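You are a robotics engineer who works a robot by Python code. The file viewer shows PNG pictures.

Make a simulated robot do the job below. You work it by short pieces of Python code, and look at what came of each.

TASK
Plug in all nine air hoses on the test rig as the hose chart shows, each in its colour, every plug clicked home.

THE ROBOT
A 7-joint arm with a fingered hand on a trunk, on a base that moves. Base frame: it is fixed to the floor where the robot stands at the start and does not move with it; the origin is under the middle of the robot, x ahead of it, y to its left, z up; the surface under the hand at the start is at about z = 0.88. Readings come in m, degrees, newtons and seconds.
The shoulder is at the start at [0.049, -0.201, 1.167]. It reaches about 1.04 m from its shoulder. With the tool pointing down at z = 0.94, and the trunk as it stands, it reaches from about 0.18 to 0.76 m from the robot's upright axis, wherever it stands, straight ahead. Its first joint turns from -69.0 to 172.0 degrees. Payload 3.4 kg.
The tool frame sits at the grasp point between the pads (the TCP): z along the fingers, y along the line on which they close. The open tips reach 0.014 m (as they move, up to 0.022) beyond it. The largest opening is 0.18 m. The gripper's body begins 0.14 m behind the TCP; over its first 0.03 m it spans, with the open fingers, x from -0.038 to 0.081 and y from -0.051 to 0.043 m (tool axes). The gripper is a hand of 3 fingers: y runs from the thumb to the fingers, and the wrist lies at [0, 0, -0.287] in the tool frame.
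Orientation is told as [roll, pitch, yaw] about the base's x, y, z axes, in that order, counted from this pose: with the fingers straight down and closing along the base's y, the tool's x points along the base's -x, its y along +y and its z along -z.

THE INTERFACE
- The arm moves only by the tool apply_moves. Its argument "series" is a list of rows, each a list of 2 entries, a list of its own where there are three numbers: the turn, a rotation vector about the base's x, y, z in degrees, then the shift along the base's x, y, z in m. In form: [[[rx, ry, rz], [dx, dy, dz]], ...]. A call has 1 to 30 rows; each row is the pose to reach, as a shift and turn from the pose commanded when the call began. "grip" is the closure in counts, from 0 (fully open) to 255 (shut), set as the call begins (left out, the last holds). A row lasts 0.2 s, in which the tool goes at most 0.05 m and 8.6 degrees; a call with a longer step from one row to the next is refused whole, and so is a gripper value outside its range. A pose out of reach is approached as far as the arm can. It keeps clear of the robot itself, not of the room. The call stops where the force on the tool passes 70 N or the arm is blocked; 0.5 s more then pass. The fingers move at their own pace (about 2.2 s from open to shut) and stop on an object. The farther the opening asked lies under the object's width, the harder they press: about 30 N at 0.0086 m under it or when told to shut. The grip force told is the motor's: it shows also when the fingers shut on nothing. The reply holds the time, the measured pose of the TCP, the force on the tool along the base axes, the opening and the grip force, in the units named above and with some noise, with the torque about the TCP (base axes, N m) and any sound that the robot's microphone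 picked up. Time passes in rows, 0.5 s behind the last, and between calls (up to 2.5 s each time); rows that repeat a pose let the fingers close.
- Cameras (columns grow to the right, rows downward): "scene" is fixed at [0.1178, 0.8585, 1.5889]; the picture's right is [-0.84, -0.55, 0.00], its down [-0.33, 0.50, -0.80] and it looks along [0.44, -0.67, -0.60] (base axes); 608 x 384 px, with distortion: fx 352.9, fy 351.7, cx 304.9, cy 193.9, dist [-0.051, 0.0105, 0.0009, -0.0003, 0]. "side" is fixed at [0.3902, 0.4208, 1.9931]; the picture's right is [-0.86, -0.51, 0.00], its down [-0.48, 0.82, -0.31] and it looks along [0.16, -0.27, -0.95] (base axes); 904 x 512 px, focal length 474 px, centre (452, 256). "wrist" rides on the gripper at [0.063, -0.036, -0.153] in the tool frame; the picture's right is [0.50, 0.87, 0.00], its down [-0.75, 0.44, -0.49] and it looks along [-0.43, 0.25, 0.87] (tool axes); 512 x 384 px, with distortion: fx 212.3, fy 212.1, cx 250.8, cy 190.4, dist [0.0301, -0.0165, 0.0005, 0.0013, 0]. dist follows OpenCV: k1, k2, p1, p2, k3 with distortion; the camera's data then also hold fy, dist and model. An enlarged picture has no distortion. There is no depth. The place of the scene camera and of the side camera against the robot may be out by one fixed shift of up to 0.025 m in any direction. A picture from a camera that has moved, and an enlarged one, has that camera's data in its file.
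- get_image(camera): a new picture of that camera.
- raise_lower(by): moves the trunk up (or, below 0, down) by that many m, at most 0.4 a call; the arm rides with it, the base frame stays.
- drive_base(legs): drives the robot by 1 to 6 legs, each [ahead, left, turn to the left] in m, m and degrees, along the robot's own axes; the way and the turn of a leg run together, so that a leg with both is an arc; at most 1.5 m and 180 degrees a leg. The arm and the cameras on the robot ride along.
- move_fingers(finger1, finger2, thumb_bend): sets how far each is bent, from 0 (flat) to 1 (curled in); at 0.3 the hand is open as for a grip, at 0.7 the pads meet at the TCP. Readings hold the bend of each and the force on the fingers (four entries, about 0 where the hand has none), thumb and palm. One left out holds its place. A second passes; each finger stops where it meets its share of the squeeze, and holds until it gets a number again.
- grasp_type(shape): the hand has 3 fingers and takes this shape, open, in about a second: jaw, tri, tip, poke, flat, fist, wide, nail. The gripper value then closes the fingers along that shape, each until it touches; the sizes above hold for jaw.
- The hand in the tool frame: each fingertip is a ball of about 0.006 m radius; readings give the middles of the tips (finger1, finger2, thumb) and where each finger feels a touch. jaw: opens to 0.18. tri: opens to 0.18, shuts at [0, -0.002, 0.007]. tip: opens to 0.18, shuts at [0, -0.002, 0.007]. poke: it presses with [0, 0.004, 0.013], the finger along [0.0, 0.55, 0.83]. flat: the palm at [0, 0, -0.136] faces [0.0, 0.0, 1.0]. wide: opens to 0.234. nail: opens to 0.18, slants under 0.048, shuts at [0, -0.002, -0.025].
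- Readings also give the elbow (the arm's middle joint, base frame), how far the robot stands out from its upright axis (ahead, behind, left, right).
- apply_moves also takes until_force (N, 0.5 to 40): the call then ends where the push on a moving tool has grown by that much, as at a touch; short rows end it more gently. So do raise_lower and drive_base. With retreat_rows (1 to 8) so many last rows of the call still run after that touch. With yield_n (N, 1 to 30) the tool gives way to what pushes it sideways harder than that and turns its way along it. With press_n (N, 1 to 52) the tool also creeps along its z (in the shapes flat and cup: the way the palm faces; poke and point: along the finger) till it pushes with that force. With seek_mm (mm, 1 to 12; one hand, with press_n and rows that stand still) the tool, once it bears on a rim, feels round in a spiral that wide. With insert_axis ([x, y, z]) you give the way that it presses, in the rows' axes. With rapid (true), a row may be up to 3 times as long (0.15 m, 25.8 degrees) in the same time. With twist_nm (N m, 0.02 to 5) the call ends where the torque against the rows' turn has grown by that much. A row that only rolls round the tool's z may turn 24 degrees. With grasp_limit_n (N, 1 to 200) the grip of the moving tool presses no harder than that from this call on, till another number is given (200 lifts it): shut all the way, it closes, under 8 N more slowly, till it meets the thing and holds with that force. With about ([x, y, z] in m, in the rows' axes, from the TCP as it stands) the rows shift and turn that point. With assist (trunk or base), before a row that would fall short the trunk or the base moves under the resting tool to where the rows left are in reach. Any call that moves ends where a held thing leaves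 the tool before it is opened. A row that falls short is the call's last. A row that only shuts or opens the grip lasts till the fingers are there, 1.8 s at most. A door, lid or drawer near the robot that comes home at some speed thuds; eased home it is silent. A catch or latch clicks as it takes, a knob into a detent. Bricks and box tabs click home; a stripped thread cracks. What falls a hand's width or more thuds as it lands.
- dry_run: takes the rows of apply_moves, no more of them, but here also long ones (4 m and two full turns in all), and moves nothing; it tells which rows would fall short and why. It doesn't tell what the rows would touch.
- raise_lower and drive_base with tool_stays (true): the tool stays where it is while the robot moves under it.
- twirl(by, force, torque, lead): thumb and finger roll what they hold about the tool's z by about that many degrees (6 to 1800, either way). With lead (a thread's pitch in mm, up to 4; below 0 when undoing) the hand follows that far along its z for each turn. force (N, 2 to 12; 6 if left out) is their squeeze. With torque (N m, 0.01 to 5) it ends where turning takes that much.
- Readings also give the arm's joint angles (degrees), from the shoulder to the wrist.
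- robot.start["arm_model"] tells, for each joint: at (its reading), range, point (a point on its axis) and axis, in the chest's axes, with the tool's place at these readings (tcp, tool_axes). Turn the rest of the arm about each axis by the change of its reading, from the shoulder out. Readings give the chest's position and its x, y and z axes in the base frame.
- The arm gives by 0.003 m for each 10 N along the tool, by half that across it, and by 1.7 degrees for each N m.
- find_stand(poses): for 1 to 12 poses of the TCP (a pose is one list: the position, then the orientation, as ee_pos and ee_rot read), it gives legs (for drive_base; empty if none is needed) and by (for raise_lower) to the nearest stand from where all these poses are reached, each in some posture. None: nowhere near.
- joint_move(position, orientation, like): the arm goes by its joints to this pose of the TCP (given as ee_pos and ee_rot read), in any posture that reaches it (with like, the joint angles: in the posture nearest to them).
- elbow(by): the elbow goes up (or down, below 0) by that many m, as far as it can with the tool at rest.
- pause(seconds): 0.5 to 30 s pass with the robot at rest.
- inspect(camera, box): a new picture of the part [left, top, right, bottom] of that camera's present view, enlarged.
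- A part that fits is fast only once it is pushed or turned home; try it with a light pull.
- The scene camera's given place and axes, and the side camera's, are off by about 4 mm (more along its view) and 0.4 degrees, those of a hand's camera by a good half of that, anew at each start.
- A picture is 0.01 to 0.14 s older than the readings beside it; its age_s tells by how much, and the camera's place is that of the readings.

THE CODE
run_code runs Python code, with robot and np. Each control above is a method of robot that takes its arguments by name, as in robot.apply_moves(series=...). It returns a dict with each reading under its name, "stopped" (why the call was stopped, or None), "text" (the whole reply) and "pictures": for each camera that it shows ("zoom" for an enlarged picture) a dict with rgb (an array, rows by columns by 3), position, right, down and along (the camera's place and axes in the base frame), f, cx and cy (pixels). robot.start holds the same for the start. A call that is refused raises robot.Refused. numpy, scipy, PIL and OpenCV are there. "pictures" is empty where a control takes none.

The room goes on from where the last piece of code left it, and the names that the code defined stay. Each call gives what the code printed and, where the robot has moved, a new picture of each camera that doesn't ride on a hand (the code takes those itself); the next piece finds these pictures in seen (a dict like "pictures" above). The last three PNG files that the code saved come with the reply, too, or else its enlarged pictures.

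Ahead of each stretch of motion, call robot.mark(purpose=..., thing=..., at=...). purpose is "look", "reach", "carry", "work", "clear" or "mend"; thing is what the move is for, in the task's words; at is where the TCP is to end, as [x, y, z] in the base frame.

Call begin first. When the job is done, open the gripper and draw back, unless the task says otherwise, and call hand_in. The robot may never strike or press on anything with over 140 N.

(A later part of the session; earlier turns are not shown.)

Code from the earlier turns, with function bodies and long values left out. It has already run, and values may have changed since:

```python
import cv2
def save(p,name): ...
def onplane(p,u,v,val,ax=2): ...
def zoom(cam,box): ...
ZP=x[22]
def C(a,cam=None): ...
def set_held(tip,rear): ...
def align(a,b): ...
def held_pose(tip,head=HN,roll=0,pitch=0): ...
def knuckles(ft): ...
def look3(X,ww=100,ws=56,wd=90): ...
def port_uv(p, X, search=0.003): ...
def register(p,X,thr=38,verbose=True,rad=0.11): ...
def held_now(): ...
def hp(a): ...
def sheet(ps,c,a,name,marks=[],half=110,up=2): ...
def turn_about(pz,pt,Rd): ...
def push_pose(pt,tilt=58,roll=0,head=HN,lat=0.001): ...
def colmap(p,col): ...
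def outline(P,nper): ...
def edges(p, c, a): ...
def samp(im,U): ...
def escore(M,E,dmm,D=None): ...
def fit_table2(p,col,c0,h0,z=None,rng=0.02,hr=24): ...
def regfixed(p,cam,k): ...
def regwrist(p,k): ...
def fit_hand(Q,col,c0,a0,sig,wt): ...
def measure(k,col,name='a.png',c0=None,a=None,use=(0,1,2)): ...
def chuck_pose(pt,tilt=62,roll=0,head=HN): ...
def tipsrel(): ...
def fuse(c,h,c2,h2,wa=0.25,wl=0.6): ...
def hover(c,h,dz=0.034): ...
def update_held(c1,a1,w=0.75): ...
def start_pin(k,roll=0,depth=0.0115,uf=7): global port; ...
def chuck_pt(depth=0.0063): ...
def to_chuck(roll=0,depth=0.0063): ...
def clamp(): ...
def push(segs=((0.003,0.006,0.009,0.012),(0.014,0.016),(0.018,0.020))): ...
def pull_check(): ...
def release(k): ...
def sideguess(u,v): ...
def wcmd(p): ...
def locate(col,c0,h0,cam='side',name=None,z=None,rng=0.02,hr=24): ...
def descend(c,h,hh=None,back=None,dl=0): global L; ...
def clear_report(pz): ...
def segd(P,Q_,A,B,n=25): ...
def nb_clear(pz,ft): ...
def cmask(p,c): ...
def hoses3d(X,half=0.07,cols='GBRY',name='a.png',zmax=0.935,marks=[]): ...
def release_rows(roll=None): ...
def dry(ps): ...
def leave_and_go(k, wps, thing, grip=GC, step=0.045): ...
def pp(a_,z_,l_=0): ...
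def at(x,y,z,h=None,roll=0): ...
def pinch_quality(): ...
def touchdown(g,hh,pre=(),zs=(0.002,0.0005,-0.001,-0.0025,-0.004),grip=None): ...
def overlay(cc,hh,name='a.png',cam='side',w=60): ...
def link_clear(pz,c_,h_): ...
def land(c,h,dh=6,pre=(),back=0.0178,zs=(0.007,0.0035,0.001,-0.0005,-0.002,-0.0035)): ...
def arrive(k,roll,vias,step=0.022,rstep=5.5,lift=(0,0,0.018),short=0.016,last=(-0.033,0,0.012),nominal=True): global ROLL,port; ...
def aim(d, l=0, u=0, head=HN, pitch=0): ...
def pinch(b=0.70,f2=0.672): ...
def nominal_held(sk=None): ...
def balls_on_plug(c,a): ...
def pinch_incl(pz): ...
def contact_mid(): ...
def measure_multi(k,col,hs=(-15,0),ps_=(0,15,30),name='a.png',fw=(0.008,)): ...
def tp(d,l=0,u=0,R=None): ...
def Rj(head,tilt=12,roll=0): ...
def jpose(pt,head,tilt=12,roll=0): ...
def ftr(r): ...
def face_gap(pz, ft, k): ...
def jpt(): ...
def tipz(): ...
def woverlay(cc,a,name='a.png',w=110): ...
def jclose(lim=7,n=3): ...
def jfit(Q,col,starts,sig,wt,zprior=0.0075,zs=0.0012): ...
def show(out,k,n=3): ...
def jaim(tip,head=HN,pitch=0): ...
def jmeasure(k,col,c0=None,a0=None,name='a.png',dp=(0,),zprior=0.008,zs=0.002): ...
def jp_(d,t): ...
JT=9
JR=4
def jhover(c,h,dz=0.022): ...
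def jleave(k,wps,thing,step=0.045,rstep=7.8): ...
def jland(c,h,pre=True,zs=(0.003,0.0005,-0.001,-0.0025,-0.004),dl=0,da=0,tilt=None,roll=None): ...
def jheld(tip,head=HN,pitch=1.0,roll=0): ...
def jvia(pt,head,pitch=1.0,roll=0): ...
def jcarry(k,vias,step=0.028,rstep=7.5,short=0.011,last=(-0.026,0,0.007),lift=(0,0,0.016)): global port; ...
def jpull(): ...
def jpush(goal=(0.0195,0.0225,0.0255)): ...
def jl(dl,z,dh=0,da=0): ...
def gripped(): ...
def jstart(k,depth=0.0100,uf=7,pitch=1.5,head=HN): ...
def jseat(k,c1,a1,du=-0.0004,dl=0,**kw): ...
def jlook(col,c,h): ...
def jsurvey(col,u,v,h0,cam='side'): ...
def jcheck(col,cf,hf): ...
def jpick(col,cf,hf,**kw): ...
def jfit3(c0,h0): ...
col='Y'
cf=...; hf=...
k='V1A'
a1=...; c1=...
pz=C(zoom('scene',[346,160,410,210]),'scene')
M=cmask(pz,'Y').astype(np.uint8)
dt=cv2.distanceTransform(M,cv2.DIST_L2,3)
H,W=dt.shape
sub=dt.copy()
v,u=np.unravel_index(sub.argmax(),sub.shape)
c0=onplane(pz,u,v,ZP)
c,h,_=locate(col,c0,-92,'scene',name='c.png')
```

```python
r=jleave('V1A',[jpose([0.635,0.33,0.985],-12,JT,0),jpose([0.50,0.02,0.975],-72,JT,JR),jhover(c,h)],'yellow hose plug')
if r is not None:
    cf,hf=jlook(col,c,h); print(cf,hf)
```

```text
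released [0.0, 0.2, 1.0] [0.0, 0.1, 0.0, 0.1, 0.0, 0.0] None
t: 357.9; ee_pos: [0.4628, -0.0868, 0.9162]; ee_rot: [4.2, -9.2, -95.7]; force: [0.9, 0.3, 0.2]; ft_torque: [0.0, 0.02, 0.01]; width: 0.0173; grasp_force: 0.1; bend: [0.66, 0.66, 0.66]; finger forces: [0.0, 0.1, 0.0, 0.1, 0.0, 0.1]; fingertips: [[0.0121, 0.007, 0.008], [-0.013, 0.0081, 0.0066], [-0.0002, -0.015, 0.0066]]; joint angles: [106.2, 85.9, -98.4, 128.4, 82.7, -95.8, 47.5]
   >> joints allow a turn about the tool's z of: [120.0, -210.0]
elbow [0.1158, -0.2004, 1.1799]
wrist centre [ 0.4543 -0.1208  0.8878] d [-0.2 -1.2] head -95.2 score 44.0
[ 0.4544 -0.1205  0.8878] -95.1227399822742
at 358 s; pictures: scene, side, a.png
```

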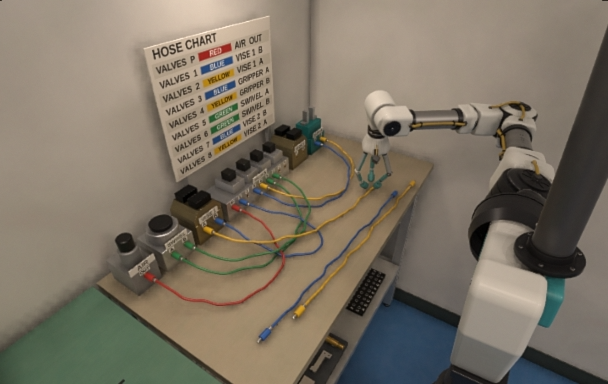

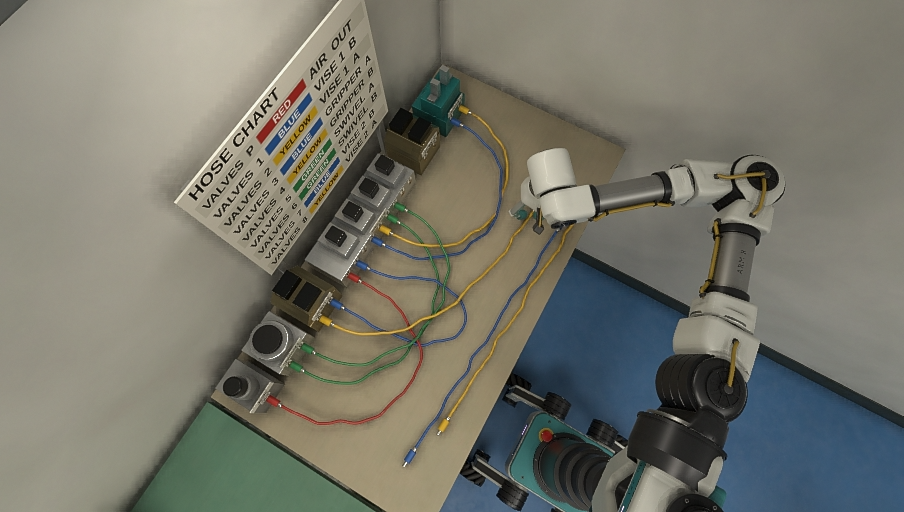

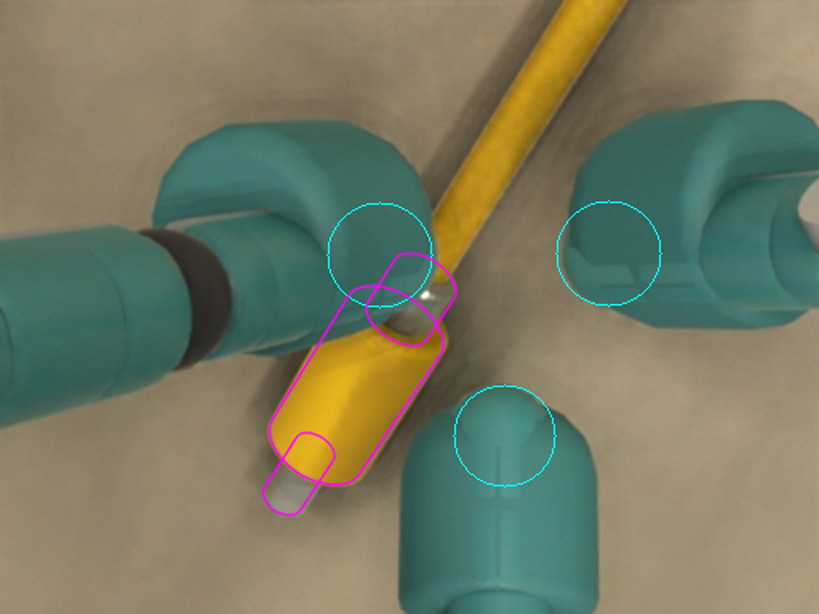

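```python
k='2'
if jpick(col,cf,hf):
    res=jcarry(k,[([0.466,-0.086,0.942],-88),([0.545,0.02,0.985],-52),([0.615,0.15,0.985],-18),([0.652,0.205,0.96],-3)],step=0.034)
    if res: c1,a1,Q=res
```

```text
down: cmd z 0.8900 tip heights [ 7.2 11.8  8.1] fingers [0.1, 0.1, 0.0, 0.0, 0.0, 0.0] force [0.8, 1.0, 0.9] None True
wrist centre [ 0.4541 -0.1208  0.8878] d [-0.2 -0.3] head -94.6 score 43.3
grip point wanted - now [ 0.3 -0.5]
t: 361.3; ee_pos: [0.462, -0.0906, 0.8976]; ee_rot: [4.2, -9.0, -95.6]; force: [0.8, -0.3, 0.6]; ft_torque: [-0.04, 0.05, 0.01]; width: 0.0032; grasp_force: 5.7; bend: [0.68, 0.7, 0.7]; finger forces: [0.1, 1.9, 0.0, 0.0, 0.0, 0.0]; fingertips: [[0.008, 0.0062, 0.0088], [-0.005, 0.0063, 0.0067], [0.0009, -0.0083, 0.0082]]; joint angles: [103.8, 86.4, -99.3, 128.0, 80.6, -93.2, 47.0]
   >> mean force: [-0.18, 0.15, 0.71] | touch: [-, [-0.009, 0.0035, 0.0085], -] | joints allow a turn about the tool's z of: [120.0, -210.0]
tip heights [ 6.6 10.7  7.3]
jaw gap 14.5 OK
17 rows
t: 365.4; ee_pos: [0.6838, 0.2106, 0.9348]; ee_rot: [0.6, -11.5, -7.2]; force: [0.6, 0.9, 0.9]; ft_torque: [0.0, -0.02, 0.02]; width: 0.0033; grasp_force: 3.0; bend: [0.68, 0.7, 0.7]; finger forces: [0.0, 1.6, 0.0, 0.1, 0.0, 0.1]; fingertips: [[0.008, 0.0062, 0.0088], [-0.0055, 0.0066, 0.0059], [0.0009, -0.0083, 0.0082]]; joint angles: [100.8, 41.1, -92.8, 102.4, 83.5, -85.3, -20.9]
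   >> touch: [-, [-0.0083, 0.0044, 0.0117], -] | joints allow a turn about the tool's z of: [190.0, -150.0]
elbow [0.3674, -0.0459, 1.2068]
  wrist reg 2 1.3 0.1 (75)
101.2 tip [-9.1 -2.6 -1.5] rear [-53.9   0.9  -1.9] head -3.5 pitch 0.5 [43.3, 10.5, 0.0] | rear in tool [-9.2  1.2 15.6]
101.2 tip [-9.2 -2.4 -1.5] rear [-54.    1.   -1.9] head -3.4 pitch 0.4 [42.1, 10.7, 0.0] | rear in tool [-9.1  1.3 15.6]
at 365 s; pictures: scene, side, b.png, c.png, a.png
```

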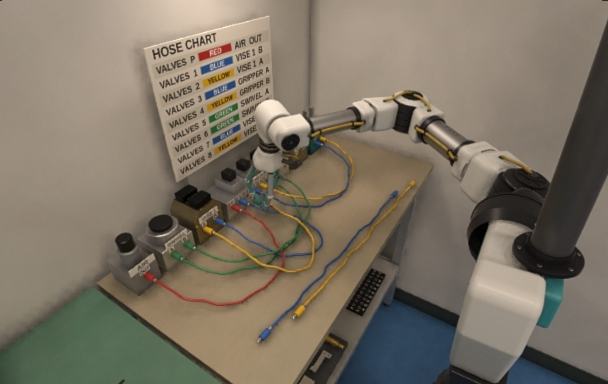

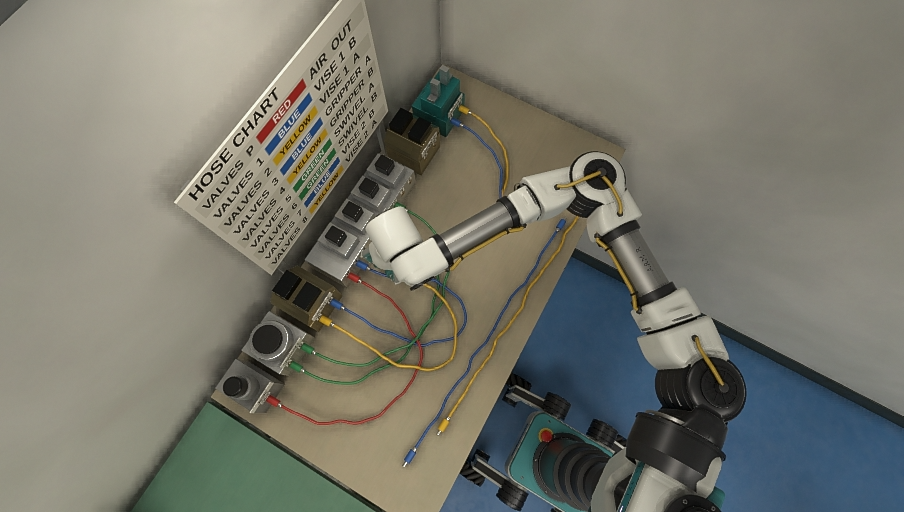

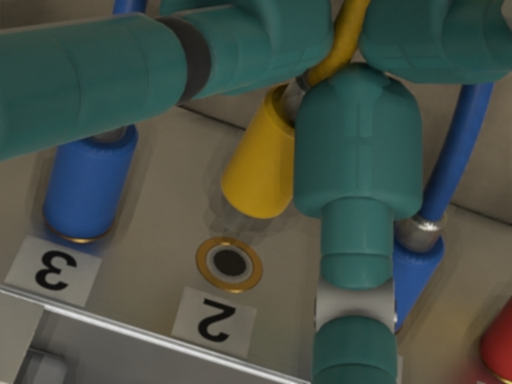

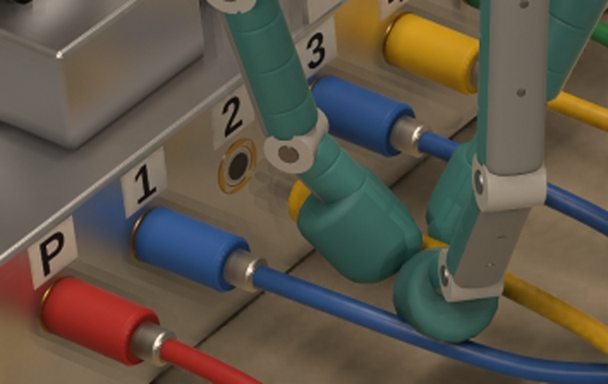

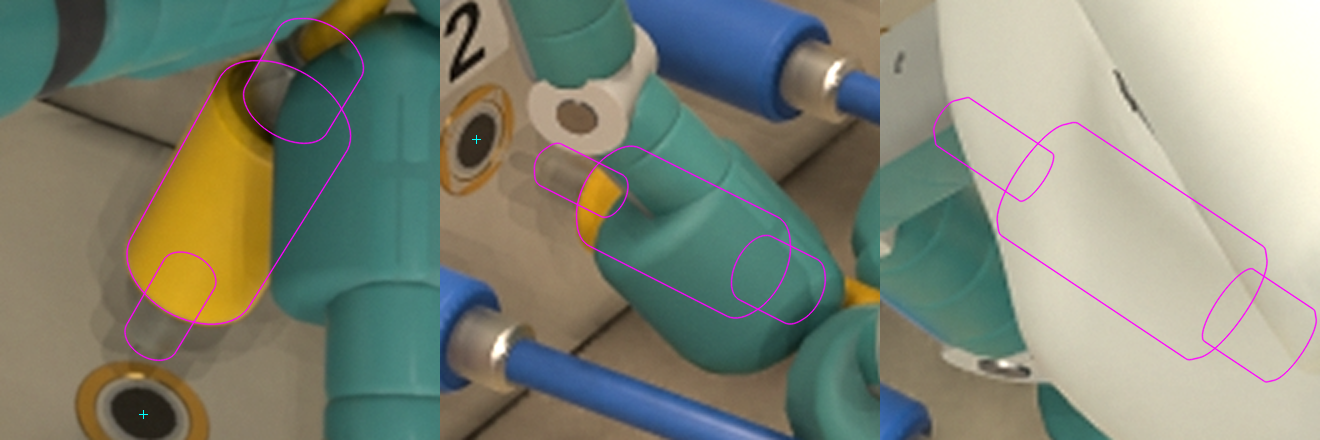

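```python
ok=jseat(k,c1,a1,du=-0.0003)
```

```text
len 44.9 head -3.5 pitch 0.5 | in hand: tip [ 49.  -23.3  31.3] skew -31.7 nose 33.5
t: 367.2; ee_pos: [0.7, 0.2097, 0.9369]; ee_rot: [0.2, -12.1, -2.7]; force: [-5.2, 0.7, -0.1]; ft_torque: [0.02, 0.01, -0.01]; width: 0.0029; grasp_force: 7.2; bend: [0.69, 0.7, 0.7]; finger forces: [0.1, 2.2, 0.0, 0.1, 0.0, 0.0]; fingertips: [[0.0074, 0.005, 0.0083], [-0.0033, 0.0063, 0.005], [0.0009, -0.0083, 0.0082]]; joint angles: [101.5, 40.0, -93.7, 99.2, 84.0, -83.8, -27.6]
   >> touch: [-, [-0.0067, 0.003, 0.0093], -] | joints allow a turn about the tool's z of: [200.0, -140.0]
tips [[-54.0, 6.4, 2.3], [-44.1, 7.1, 7.8], [-48.5, -7.3, 3.7]] lag [-1.5  1.5 -0.5]
commanded depth 10.0
t: 368.4; ee_pos: [0.7048, 0.2089, 0.9354]; ee_rot: [0.4, -15.0, -2.6]; force: [-13.7, -2.5, -0.6]; ft_torque: [0.03, 0.14, -0.05]; width: 0.0033; grasp_force: 29.5; bend: [0.69, 0.73, 0.69]; finger forces: [0.1, 0.0, 0.0, 0.0, 0.1, 0.0]; fingertips: [[0.0069, 0.0054, 0.0066], [0.0044, 0.0047, 0.0032], [0.0001, -0.0069, 0.0064]]; joint angles: [101.0, 40.8, -93.9, 100.8, 80.9, -82.2, -26.2]
   >> joints allow a turn about the tool's z of: [200.0, -140.0]
tips [[-48.6, 5.9, 2.3], [-47.2, 5.1, 6.3], [-42.9, -6.8, 4.2]] lag [-5.8  0.6 -1.6]
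t: 369.2; ee_pos: [0.7081, 0.2074, 0.9358]; ee_rot: [0.4, -15.0, -2.6]; force: [-13.3, -0.9, 0.0]; ft_torque: [-0.02, 0.16, -0.08]; width: 0.0034; grasp_force: 29.8; bend: [0.69, 0.73, 0.69]; finger forces: [0.0, 0.1, 0.0, 0.0, 0.0, 0.1]; fingertips: [[0.0069, 0.0054, 0.0066], [0.0052, 0.0047, 0.0018], [0.0001, -0.0069, 0.0064]]; joint angles: [100.8, 40.5, -93.9, 100.1, 80.8, -82.0, -26.6]
   >> joints allow a turn about the tool's z of: [200.0, -140.0] | heard: snap
tips [[-45.4, 4.3, 2.7], [-45.0, 3.6, 7.8], [-39.6, -8.3, 4.6]] lag [-5.5 -1.  -1.2]
snap True
pull 5.3 N after 14.3 mm []
holds True
at 370 s; pictures: scene, side, a.png, b.png, c.png
```

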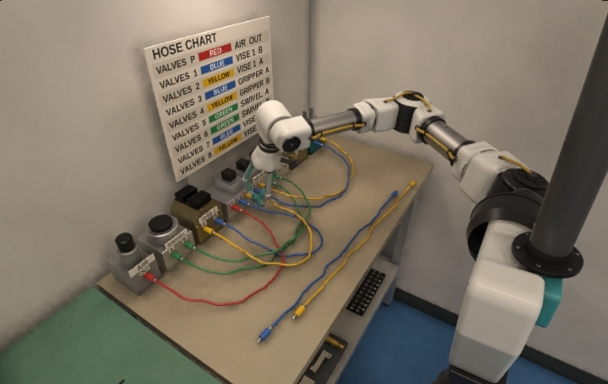

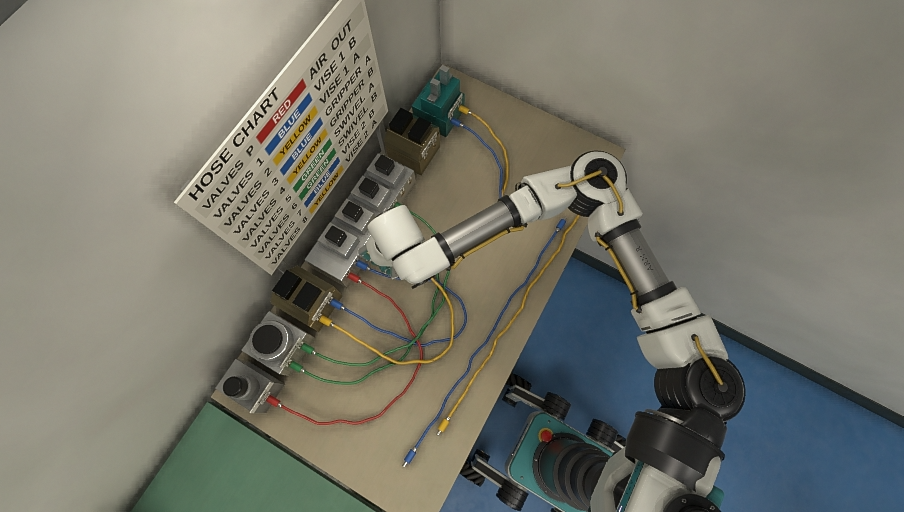

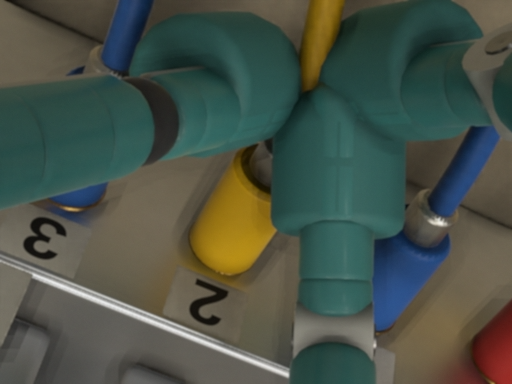

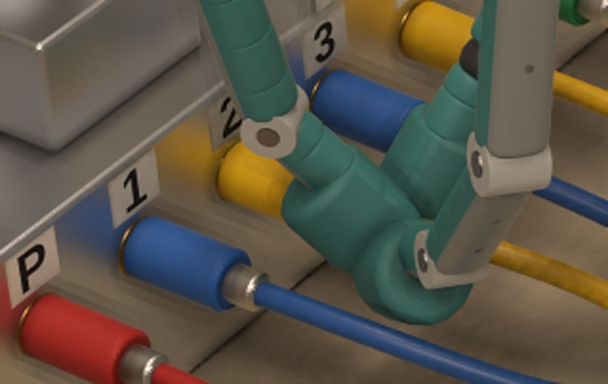

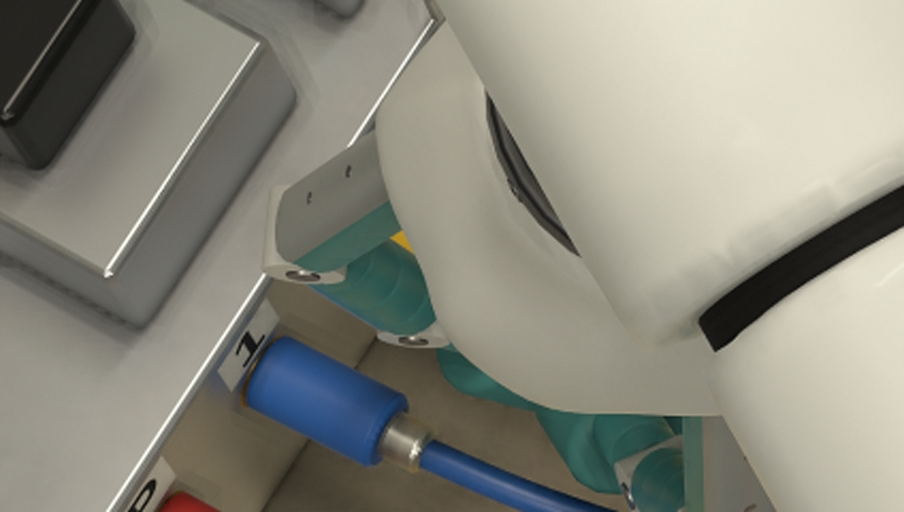

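```python
col='B'
c,h=jsurvey(col,561,225,-93)
print(c,h)
```

```text
side centre [ 0.3808 -0.101   0.8878] d [ 0.7 -1.4] head -93.6 score 54.5
[ 0.3808 -0.101   0.8878] -93.57969422233971
at 370 s; pictures: c.png, b.png
```

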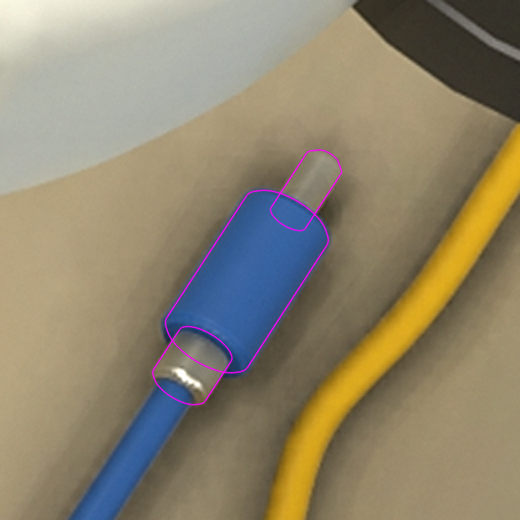

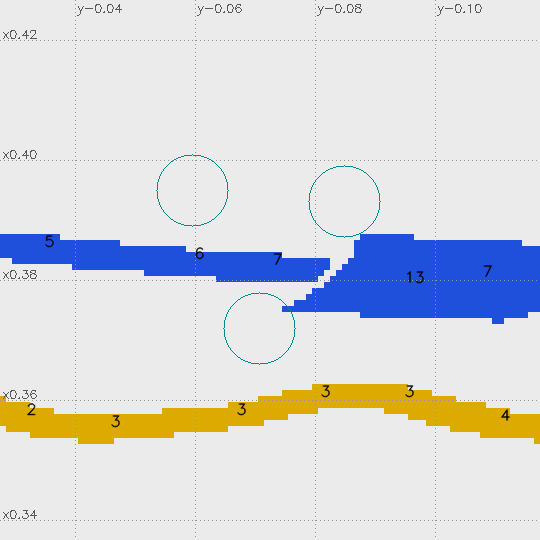

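```python
r=jleave('2',[jpose([0.625,0.18,0.99],-12,JT,0),jpose([0.44,-0.015,0.975],-74,JT,JR),jhover(c,h)],'blue hose plug')
if r is not None:
    cf,hf=jlook(col,c,h); print(cf,hf)
```

```text
released [-0.5, 0.0, 0.3] [0.1, 0.0, 0.1, 0.1, 0.1, 0.0] None
t: 375.7; ee_pos: [0.3887, -0.0682, 0.9171]; ee_rot: [4.2, -9.1, -94.3]; force: [0.0, 0.1, -0.8]; ft_torque: [0.03, -0.04, 0.01]; width: 0.0169; grasp_force: 0.0; bend: [0.66, 0.66, 0.67]; finger forces: [0.0, 0.0, 0.0, 0.0, 0.0, 0.1]; fingertips: [[0.0133, 0.0073, 0.0069], [-0.0124, 0.009, 0.0065], [0.0005, -0.0156, 0.0081]]; joint angles: [101.1, 95.4, -91.5, 141.7, 83.7, -97.6, 49.8]
   >> joints allow a turn about the tool's z of: [120.0, -220.0]
elbow [0.0546, -0.2077, 1.1709]
wrist centre [ 0.38   -0.1026  0.8878] d [-0.8 -1.6] head -94.9 score 40.7
[ 0.3802 -0.1022  0.8878] -94.25266528774014
at 376 s; pictures: scene, side, a.png
```

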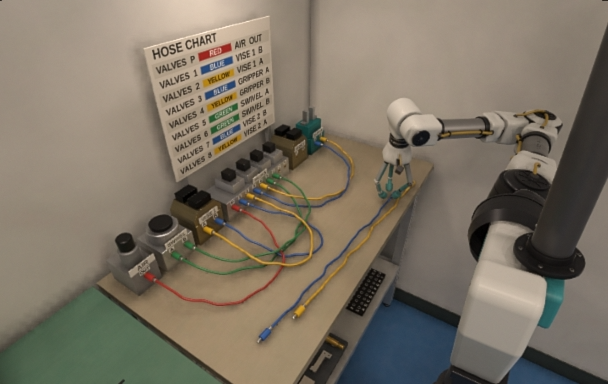

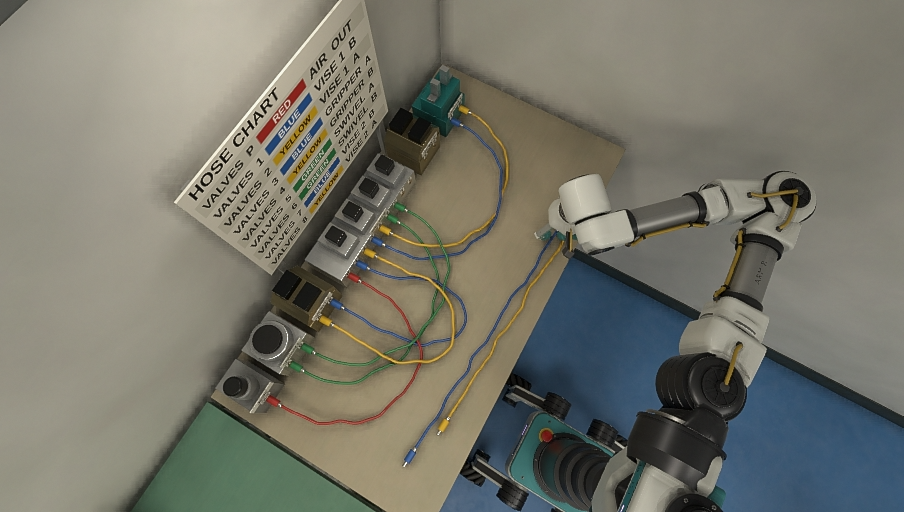

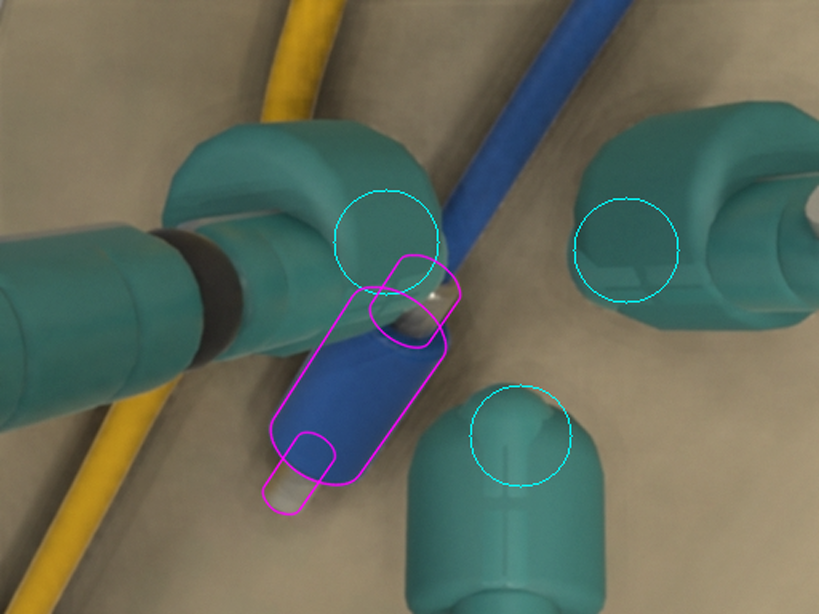

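```python
k='V2B'
if jpick(col,cf,hf):
    res=jcarry(k,[([0.392,-0.073,0.945],-88),([0.50,-0.097,0.978],-47),([0.645,-0.113,0.956],-5)],step=0.032)
    if res: c1,a1,Q=res
```

```text
down: cmd z 0.8890 tip heights [ 6.3 10.9  7.3] fingers [2.1, 0.0, 0.1, 0.0, 0.2, 0.0] force [-0.7, 0.8, 2.0] [[0.014, 0.0042, 0.0147], None, None] True
wrist centre [ 0.3797 -0.1032  0.8878] d [-0.5 -1. ] head -93.4 score 41.2
grip point wanted - now [ 1.  -0.9]
t: 378.9; ee_pos: [0.3869, -0.0729, 0.8964]; ee_rot: [4.2, -9.1, -94.8]; force: [0.8, 0.8, 2.9]; ft_torque: [0.0, 0.01, 0.0]; width: 0.0025; grasp_force: 6.5; bend: [0.69, 0.69, 0.7]; finger forces: [0.6, 1.7, 0.0, 0.1, 1.4, 0.1]; fingertips: [[0.0071, 0.005, 0.0079], [-0.0078, 0.0063, 0.0063], [-0.0004, -0.0095, 0.0083]]; joint angles: [98.5, 95.9, -93.2, 141.4, 80.6, -94.7, 49.8]
   >> mean force: [-0.39, 0.6, 2.87] | touch: [[0.0089, 0.0027, 0.0145], [-0.0085, 0.0016, 0.0078], [0.0038, -0.0111, 0.0139]] | joints allow a turn about the tool's z of: [120.0, -220.0]
tip heights [ 6.4 10.4  6.1]
jaw gap 14.5 OK
17 rows
t: 383.1; ee_pos: [0.6892, -0.1144, 0.9371]; ee_rot: [0.1, -11.6, -6.9]; force: [0.8, 0.4, 0.0]; ft_torque: [0.01, 0.02, 0.01]; width: 0.0021; grasp_force: 3.1; bend: [0.69, 0.7, 0.7]; finger forces: [0.0, 0.2, 0.1, 0.1, 0.0, 0.0]; fingertips: [[0.0071, 0.005, 0.0079], [-0.0033, 0.0062, 0.0059], [-0.0004, -0.0095, 0.0083]]; joint angles: [99.1, 62.7, -88.2, 84.7, 85.3, -84.9, -60.8]
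   >> joints allow a turn about the tool's z of: [230.0, -110.0]
elbow [0.2656, -0.145, 1.1837]
  wrist reg V2A -1.5 -0.0 (76) | V2B -1.2 -0.1 (71)
122.4 tip [-8.6 -1.8  3.3] rear [-53.4  -1.1   1.3] head 0.1 pitch 2.6 [38.9, 17.1, 10.8] | rear in tool [-10.6  -0.7  12.7]
122.2 tip [-8.6 -1.7  3.4] rear [-53.5  -1.1   1.4] head 0.1 pitch 2.5 [39.0, 16.6, 11.1] | rear in tool [-10.5  -0.7  12.5]
at 383 s; pictures: scene, side, b.png, c.png, a.png
```

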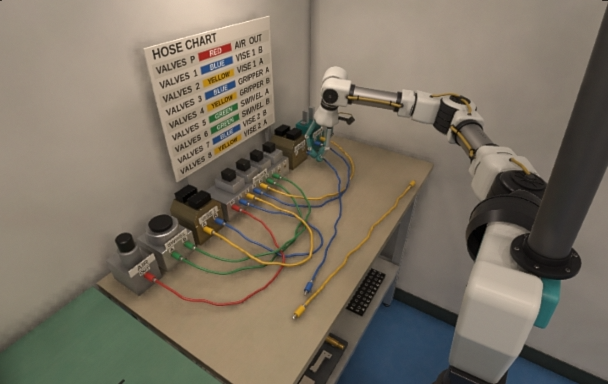

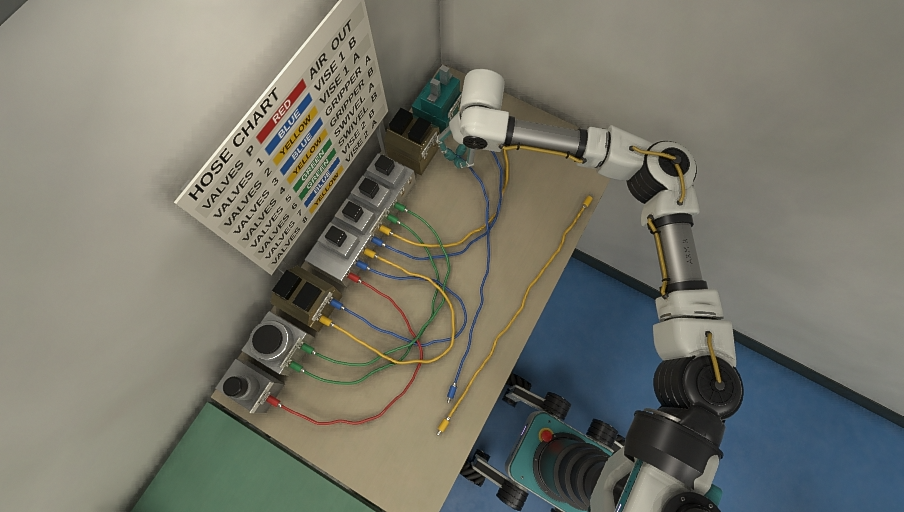

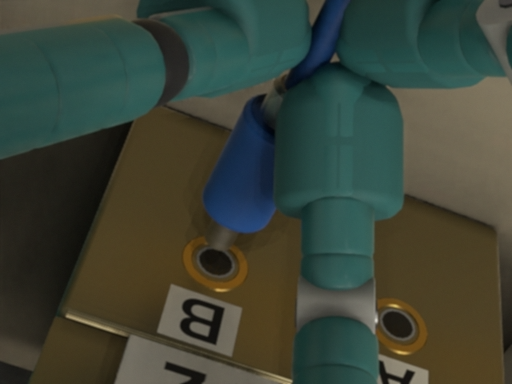

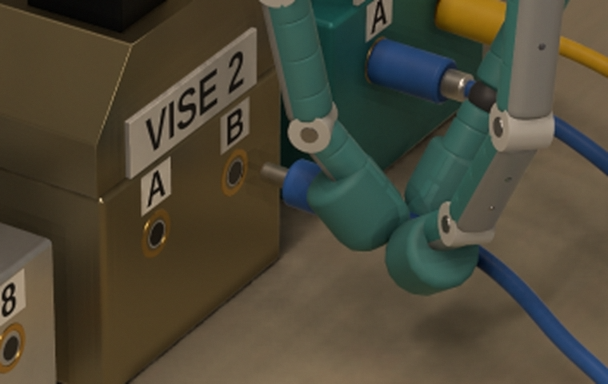

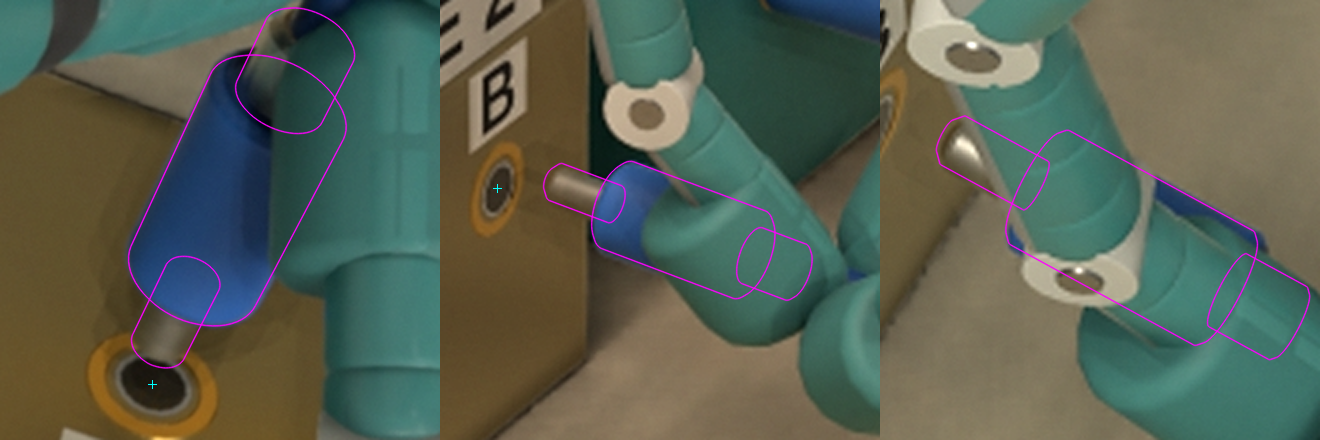

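```python
ok=jseat(k,c1,a1,du=-0.0003)
```

```text
len 44.9 head 0.1 pitch 2.6 | in hand: tip [ 46.5 -23.1  35.5] skew -28.8 nose 36.9
t: 384.8; ee_pos: [0.7047, -0.1137, 0.9324]; ee_rot: [0.2, -10.1, -6.2]; force: [-5.6, -0.7, 0.0]; ft_torque: [0.03, 0.06, -0.03]; width: 0.0025; grasp_force: 7.0; bend: [0.69, 0.7, 0.7]; finger forces: [0.0, 1.3, 0.1, 0.0, 0.1, 0.0]; fingertips: [[0.0071, 0.005, 0.0079], [-0.0034, 0.0066, 0.0047], [-0.0004, -0.0095, 0.0083]]; joint angles: [98.7, 58.7, -88.0, 78.4, 86.0, -85.8, -63.8]
   >> touch: [-, [-0.0073, 0.0027, 0.0073], -] | joints allow a turn about the tool's z of: [230.0, -100.0]
tips [[-53.4, 7.4, -1.6], [-43.5, 7.8, 3.4], [-47.7, -7.9, -0.7]] lag [-1.1 -0.4 -2.3]
commanded depth 10.0
t: 386.3; ee_pos: [0.7127, -0.1135, 0.9321]; ee_rot: [0.6, -12.9, -6.2]; force: [-10.3, -1.3, -0.7]; ft_torque: [0.01, 0.04, -0.07]; width: 0.0021; grasp_force: 29.9; bend: [0.69, 0.73, 0.69]; finger forces: [0.0, 0.1, 0.0, 0.0, 0.0, 0.1]; fingertips: [[0.0071, 0.0036, 0.0067], [0.0041, 0.0041, 0.0028], [-0.0004, -0.008, 0.0074]]; joint angles: [97.5, 59.5, -87.9, 79.5, 84.8, -82.6, -63.4]
   >> joints allow a turn about the tool's z of: [230.0, -100.0] | heard: snap
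tips [[-45.4, 6.1, -1.0], [-43.3, 6.4, 3.5], [-39.3, -6.3, -0.1]] lag [-2.1 -0.4 -2.3]
snap True
pull 5.8 N after 12.1 mm []
holds True
at 387 s; pictures: scene, side, a.png, b.png, c.png
```

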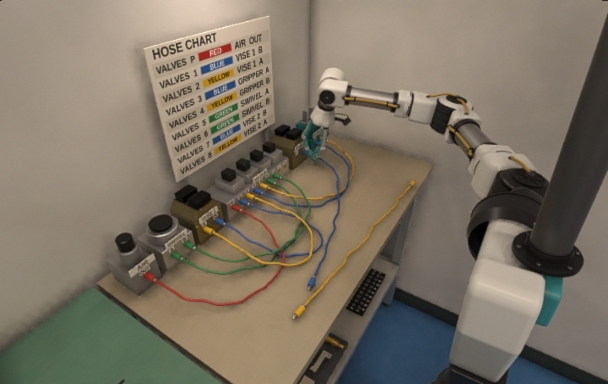

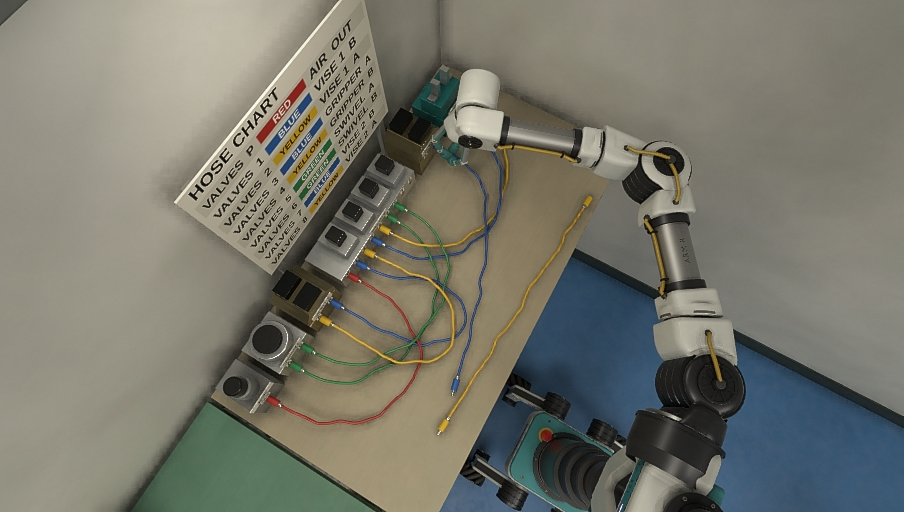

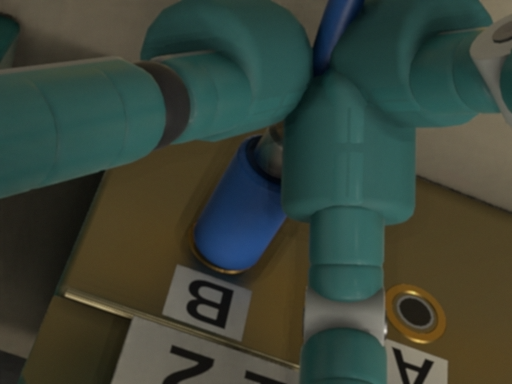

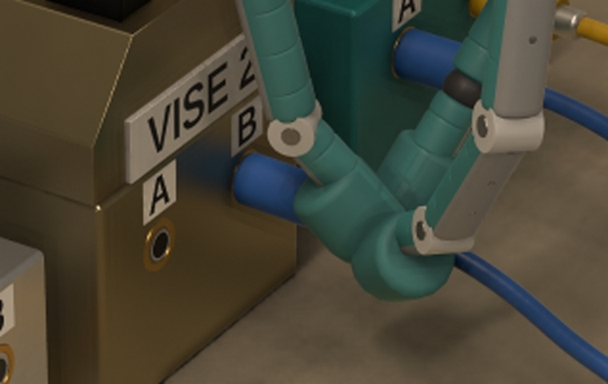

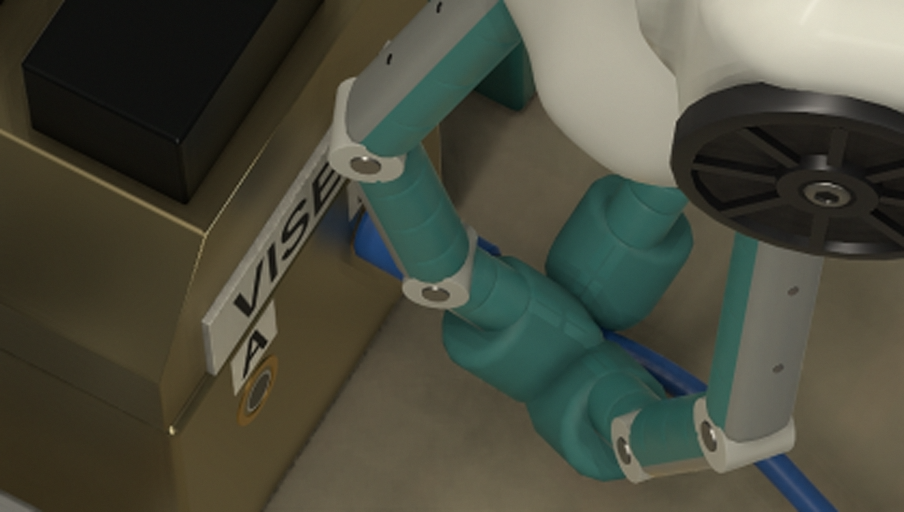

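```python
col='B'
c,h=jsurvey(col,455,385,80)
print(c,h)
```

```text
side centre [0.4124 0.3633 0.8878] d [-0.2 -0.9] head 103.4 score 52.0
[0.4124 0.3633 0.8878] 103.44535758415488
at 387 s; pictures: c.png, b.png
```

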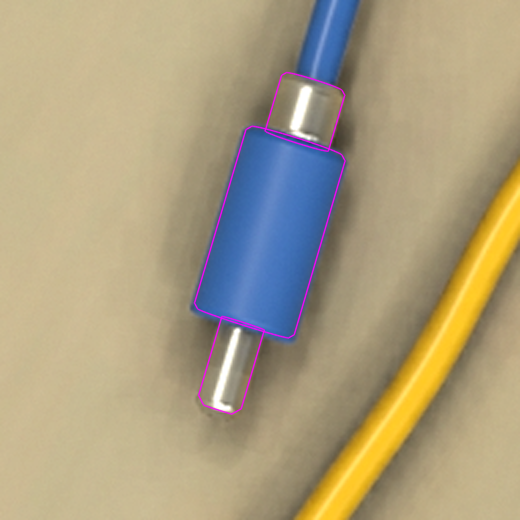

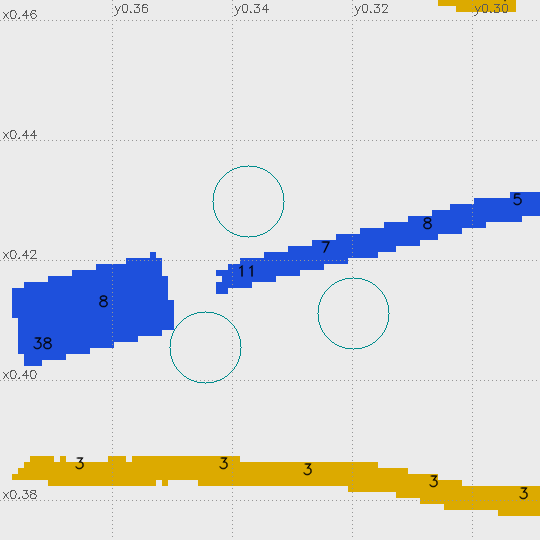

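```python
r=jleave('V2B',[jpose([0.63,-0.055,0.985],14,JT,0),jpose([0.465,0.25,0.975],82,JT,JR),jhover(c,h)],'blue hose plug')
if r is not None:
    cf,hf=jlook(col,c,h); print(cf,hf)
```

```text
released [0.0, -0.8, -0.7] [0.1, 0.0, 0.1, 0.1, 0.0, 0.0] None
t: 392.8; ee_pos: [0.4184, 0.3303, 0.9175]; ee_rot: [4.3, -9.0, 102.9]; force: [-0.4, -0.2, 1.0]; ft_torque: [-0.01, 0.0, -0.03]; width: 0.0179; grasp_force: 0.0; bend: [0.66, 0.66, 0.66]; finger forces: [0.1, 0.0, 0.1, 0.0, 0.0, 0.0]; fingertips: [[0.0138, 0.0069, 0.0073], [-0.0127, 0.0081, 0.0075], [0.0009, -0.0146, 0.0067]]; joint angles: [97.0, 44.0, -85.1, 135.1, 101.1, -85.6, -101.6]
   >> joints allow a turn about the tool's z of: [310.0, -70.0]
elbow [0.3562, -0.061, 1.1849]
wrist centre [0.4119 0.3637 0.8878] d [-0.5  0.4] head 102.6 score 42.9
[0.412  0.3636 0.8878] 103.00241003108553
at 393 s; pictures: scene, side, a.png
```

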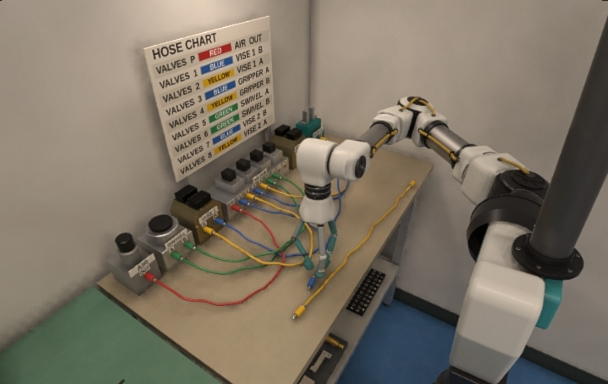

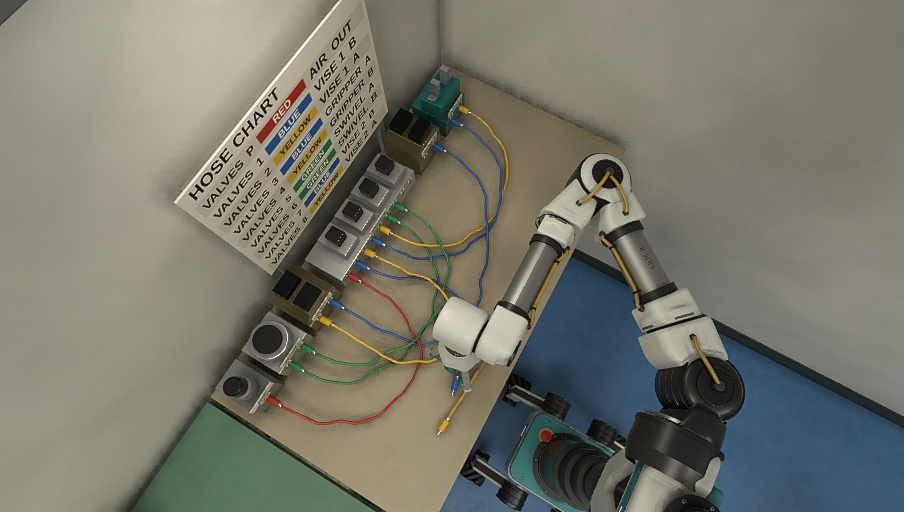

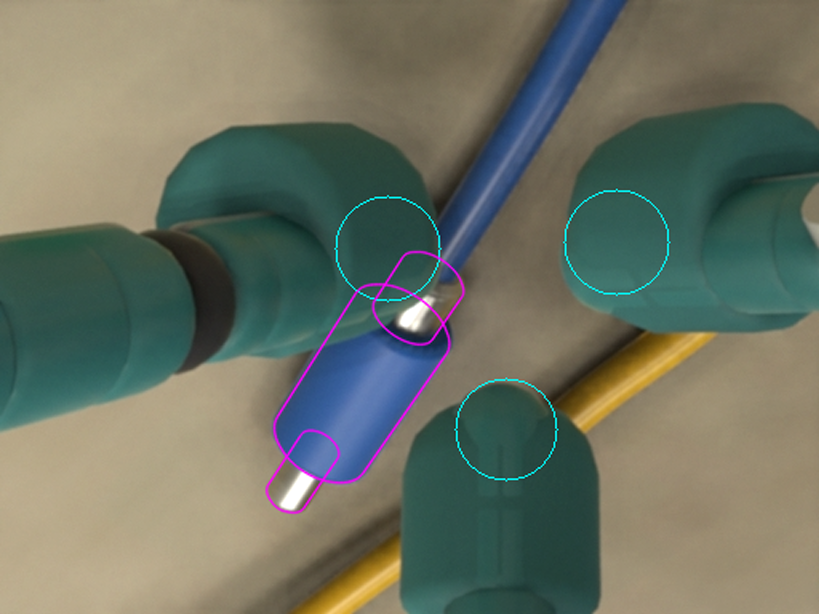

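```python
k='7'
if jpick(col,cf,hf):
    res=jcarry(k,[([0.426,0.33,0.945],96),([0.535,0.215,0.99],57),([0.617,0.095,0.987],20),([0.654,0.045,0.96],3)],step=0.034)
    if res: c1,a1,Q=res
```

```text
down: cmd z 0.8889 tip heights [6.3 9.8 6.8] fingers [2.2, 0.0, 0.0, 0.1, 0.1, 0.1] force [-0.2, 0.1, 2.8] [[0.0136, 0.0041, 0.015], None, None] True
wrist centre [0.4118 0.364  0.8878] d [-0.2  0.3] head 103.1 score 44.4
grip point wanted - now [0.4 0.1]
t: 396.1; ee_pos: [0.4174, 0.3337, 0.8957]; ee_rot: [4.3, -9.2, 102.3]; force: [-0.3, -0.3, 2.7]; ft_torque: [-0.01, -0.02, -0.01]; width: 0.0039; grasp_force: 7.2; bend: [0.69, 0.69, 0.69]; finger forces: [1.6, 1.8, 0.0, 0.1, 0.2, 0.0]; fingertips: [[0.0064, 0.0057, 0.0074], [-0.0058, 0.0068, 0.0058], [0.0001, -0.0084, 0.009]]; joint angles: [94.8, 43.7, -86.6, 135.4, 97.7, -84.5, -100.7]
   >> mean force: [-0.11, -0.93, 2.56] | touch: [[0.0091, 0.0015, 0.015], [-0.0092, 0.0025, 0.0084], -] | joints allow a turn about the tool's z of: [270.0, -70.0]
tip heights [6.3 9.9 4.7]
jaw gap 14.1 OK
19 rows
t: 400.6; ee_pos: [0.6867, 0.0401, 0.9358]; ee_rot: [0.0, -11.5, -6.9]; force: [-0.3, 0.3, -0.4]; ft_torque: [0.0, 0.01, 0.0]; width: 0.0029; grasp_force: 4.1; bend: [0.69, 0.7, 0.69]; finger forces: [0.0, 0.1, 0.0, 0.0, 0.0, 0.0]; fingertips: [[0.0082, 0.0055, 0.0082], [-0.0038, 0.0062, 0.0058], [0.0001, -0.0084, 0.009]]; joint angles: [98.3, 55.7, -88.2, 98.6, 83.2, -86.6, -40.1]
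   >> joints allow a turn about the tool's z of: [210.0, -130.0]
elbow [0.2997, -0.1195, 1.1844]
  wrist reg 7 1.5 -0.9 (76) | 8 1.6 -0.9 (86)
144.5 tip [-9.5  1.   3. ] rear [-54.3  -0.    0.2] head 2.3 pitch 3.7 [37.8, 19.7, 19.9] | rear in tool [-9.4  0.3 13.6]
144.4 tip [-9.5  1.   3. ] rear [-54.3  -0.    0.3] head 2.3 pitch 3.4 [37.7, 19.6, 20.2] | rear in tool [-9.4  0.3 13.4]
at 401 s; pictures: scene, side, b.png, c.png, a.png
```

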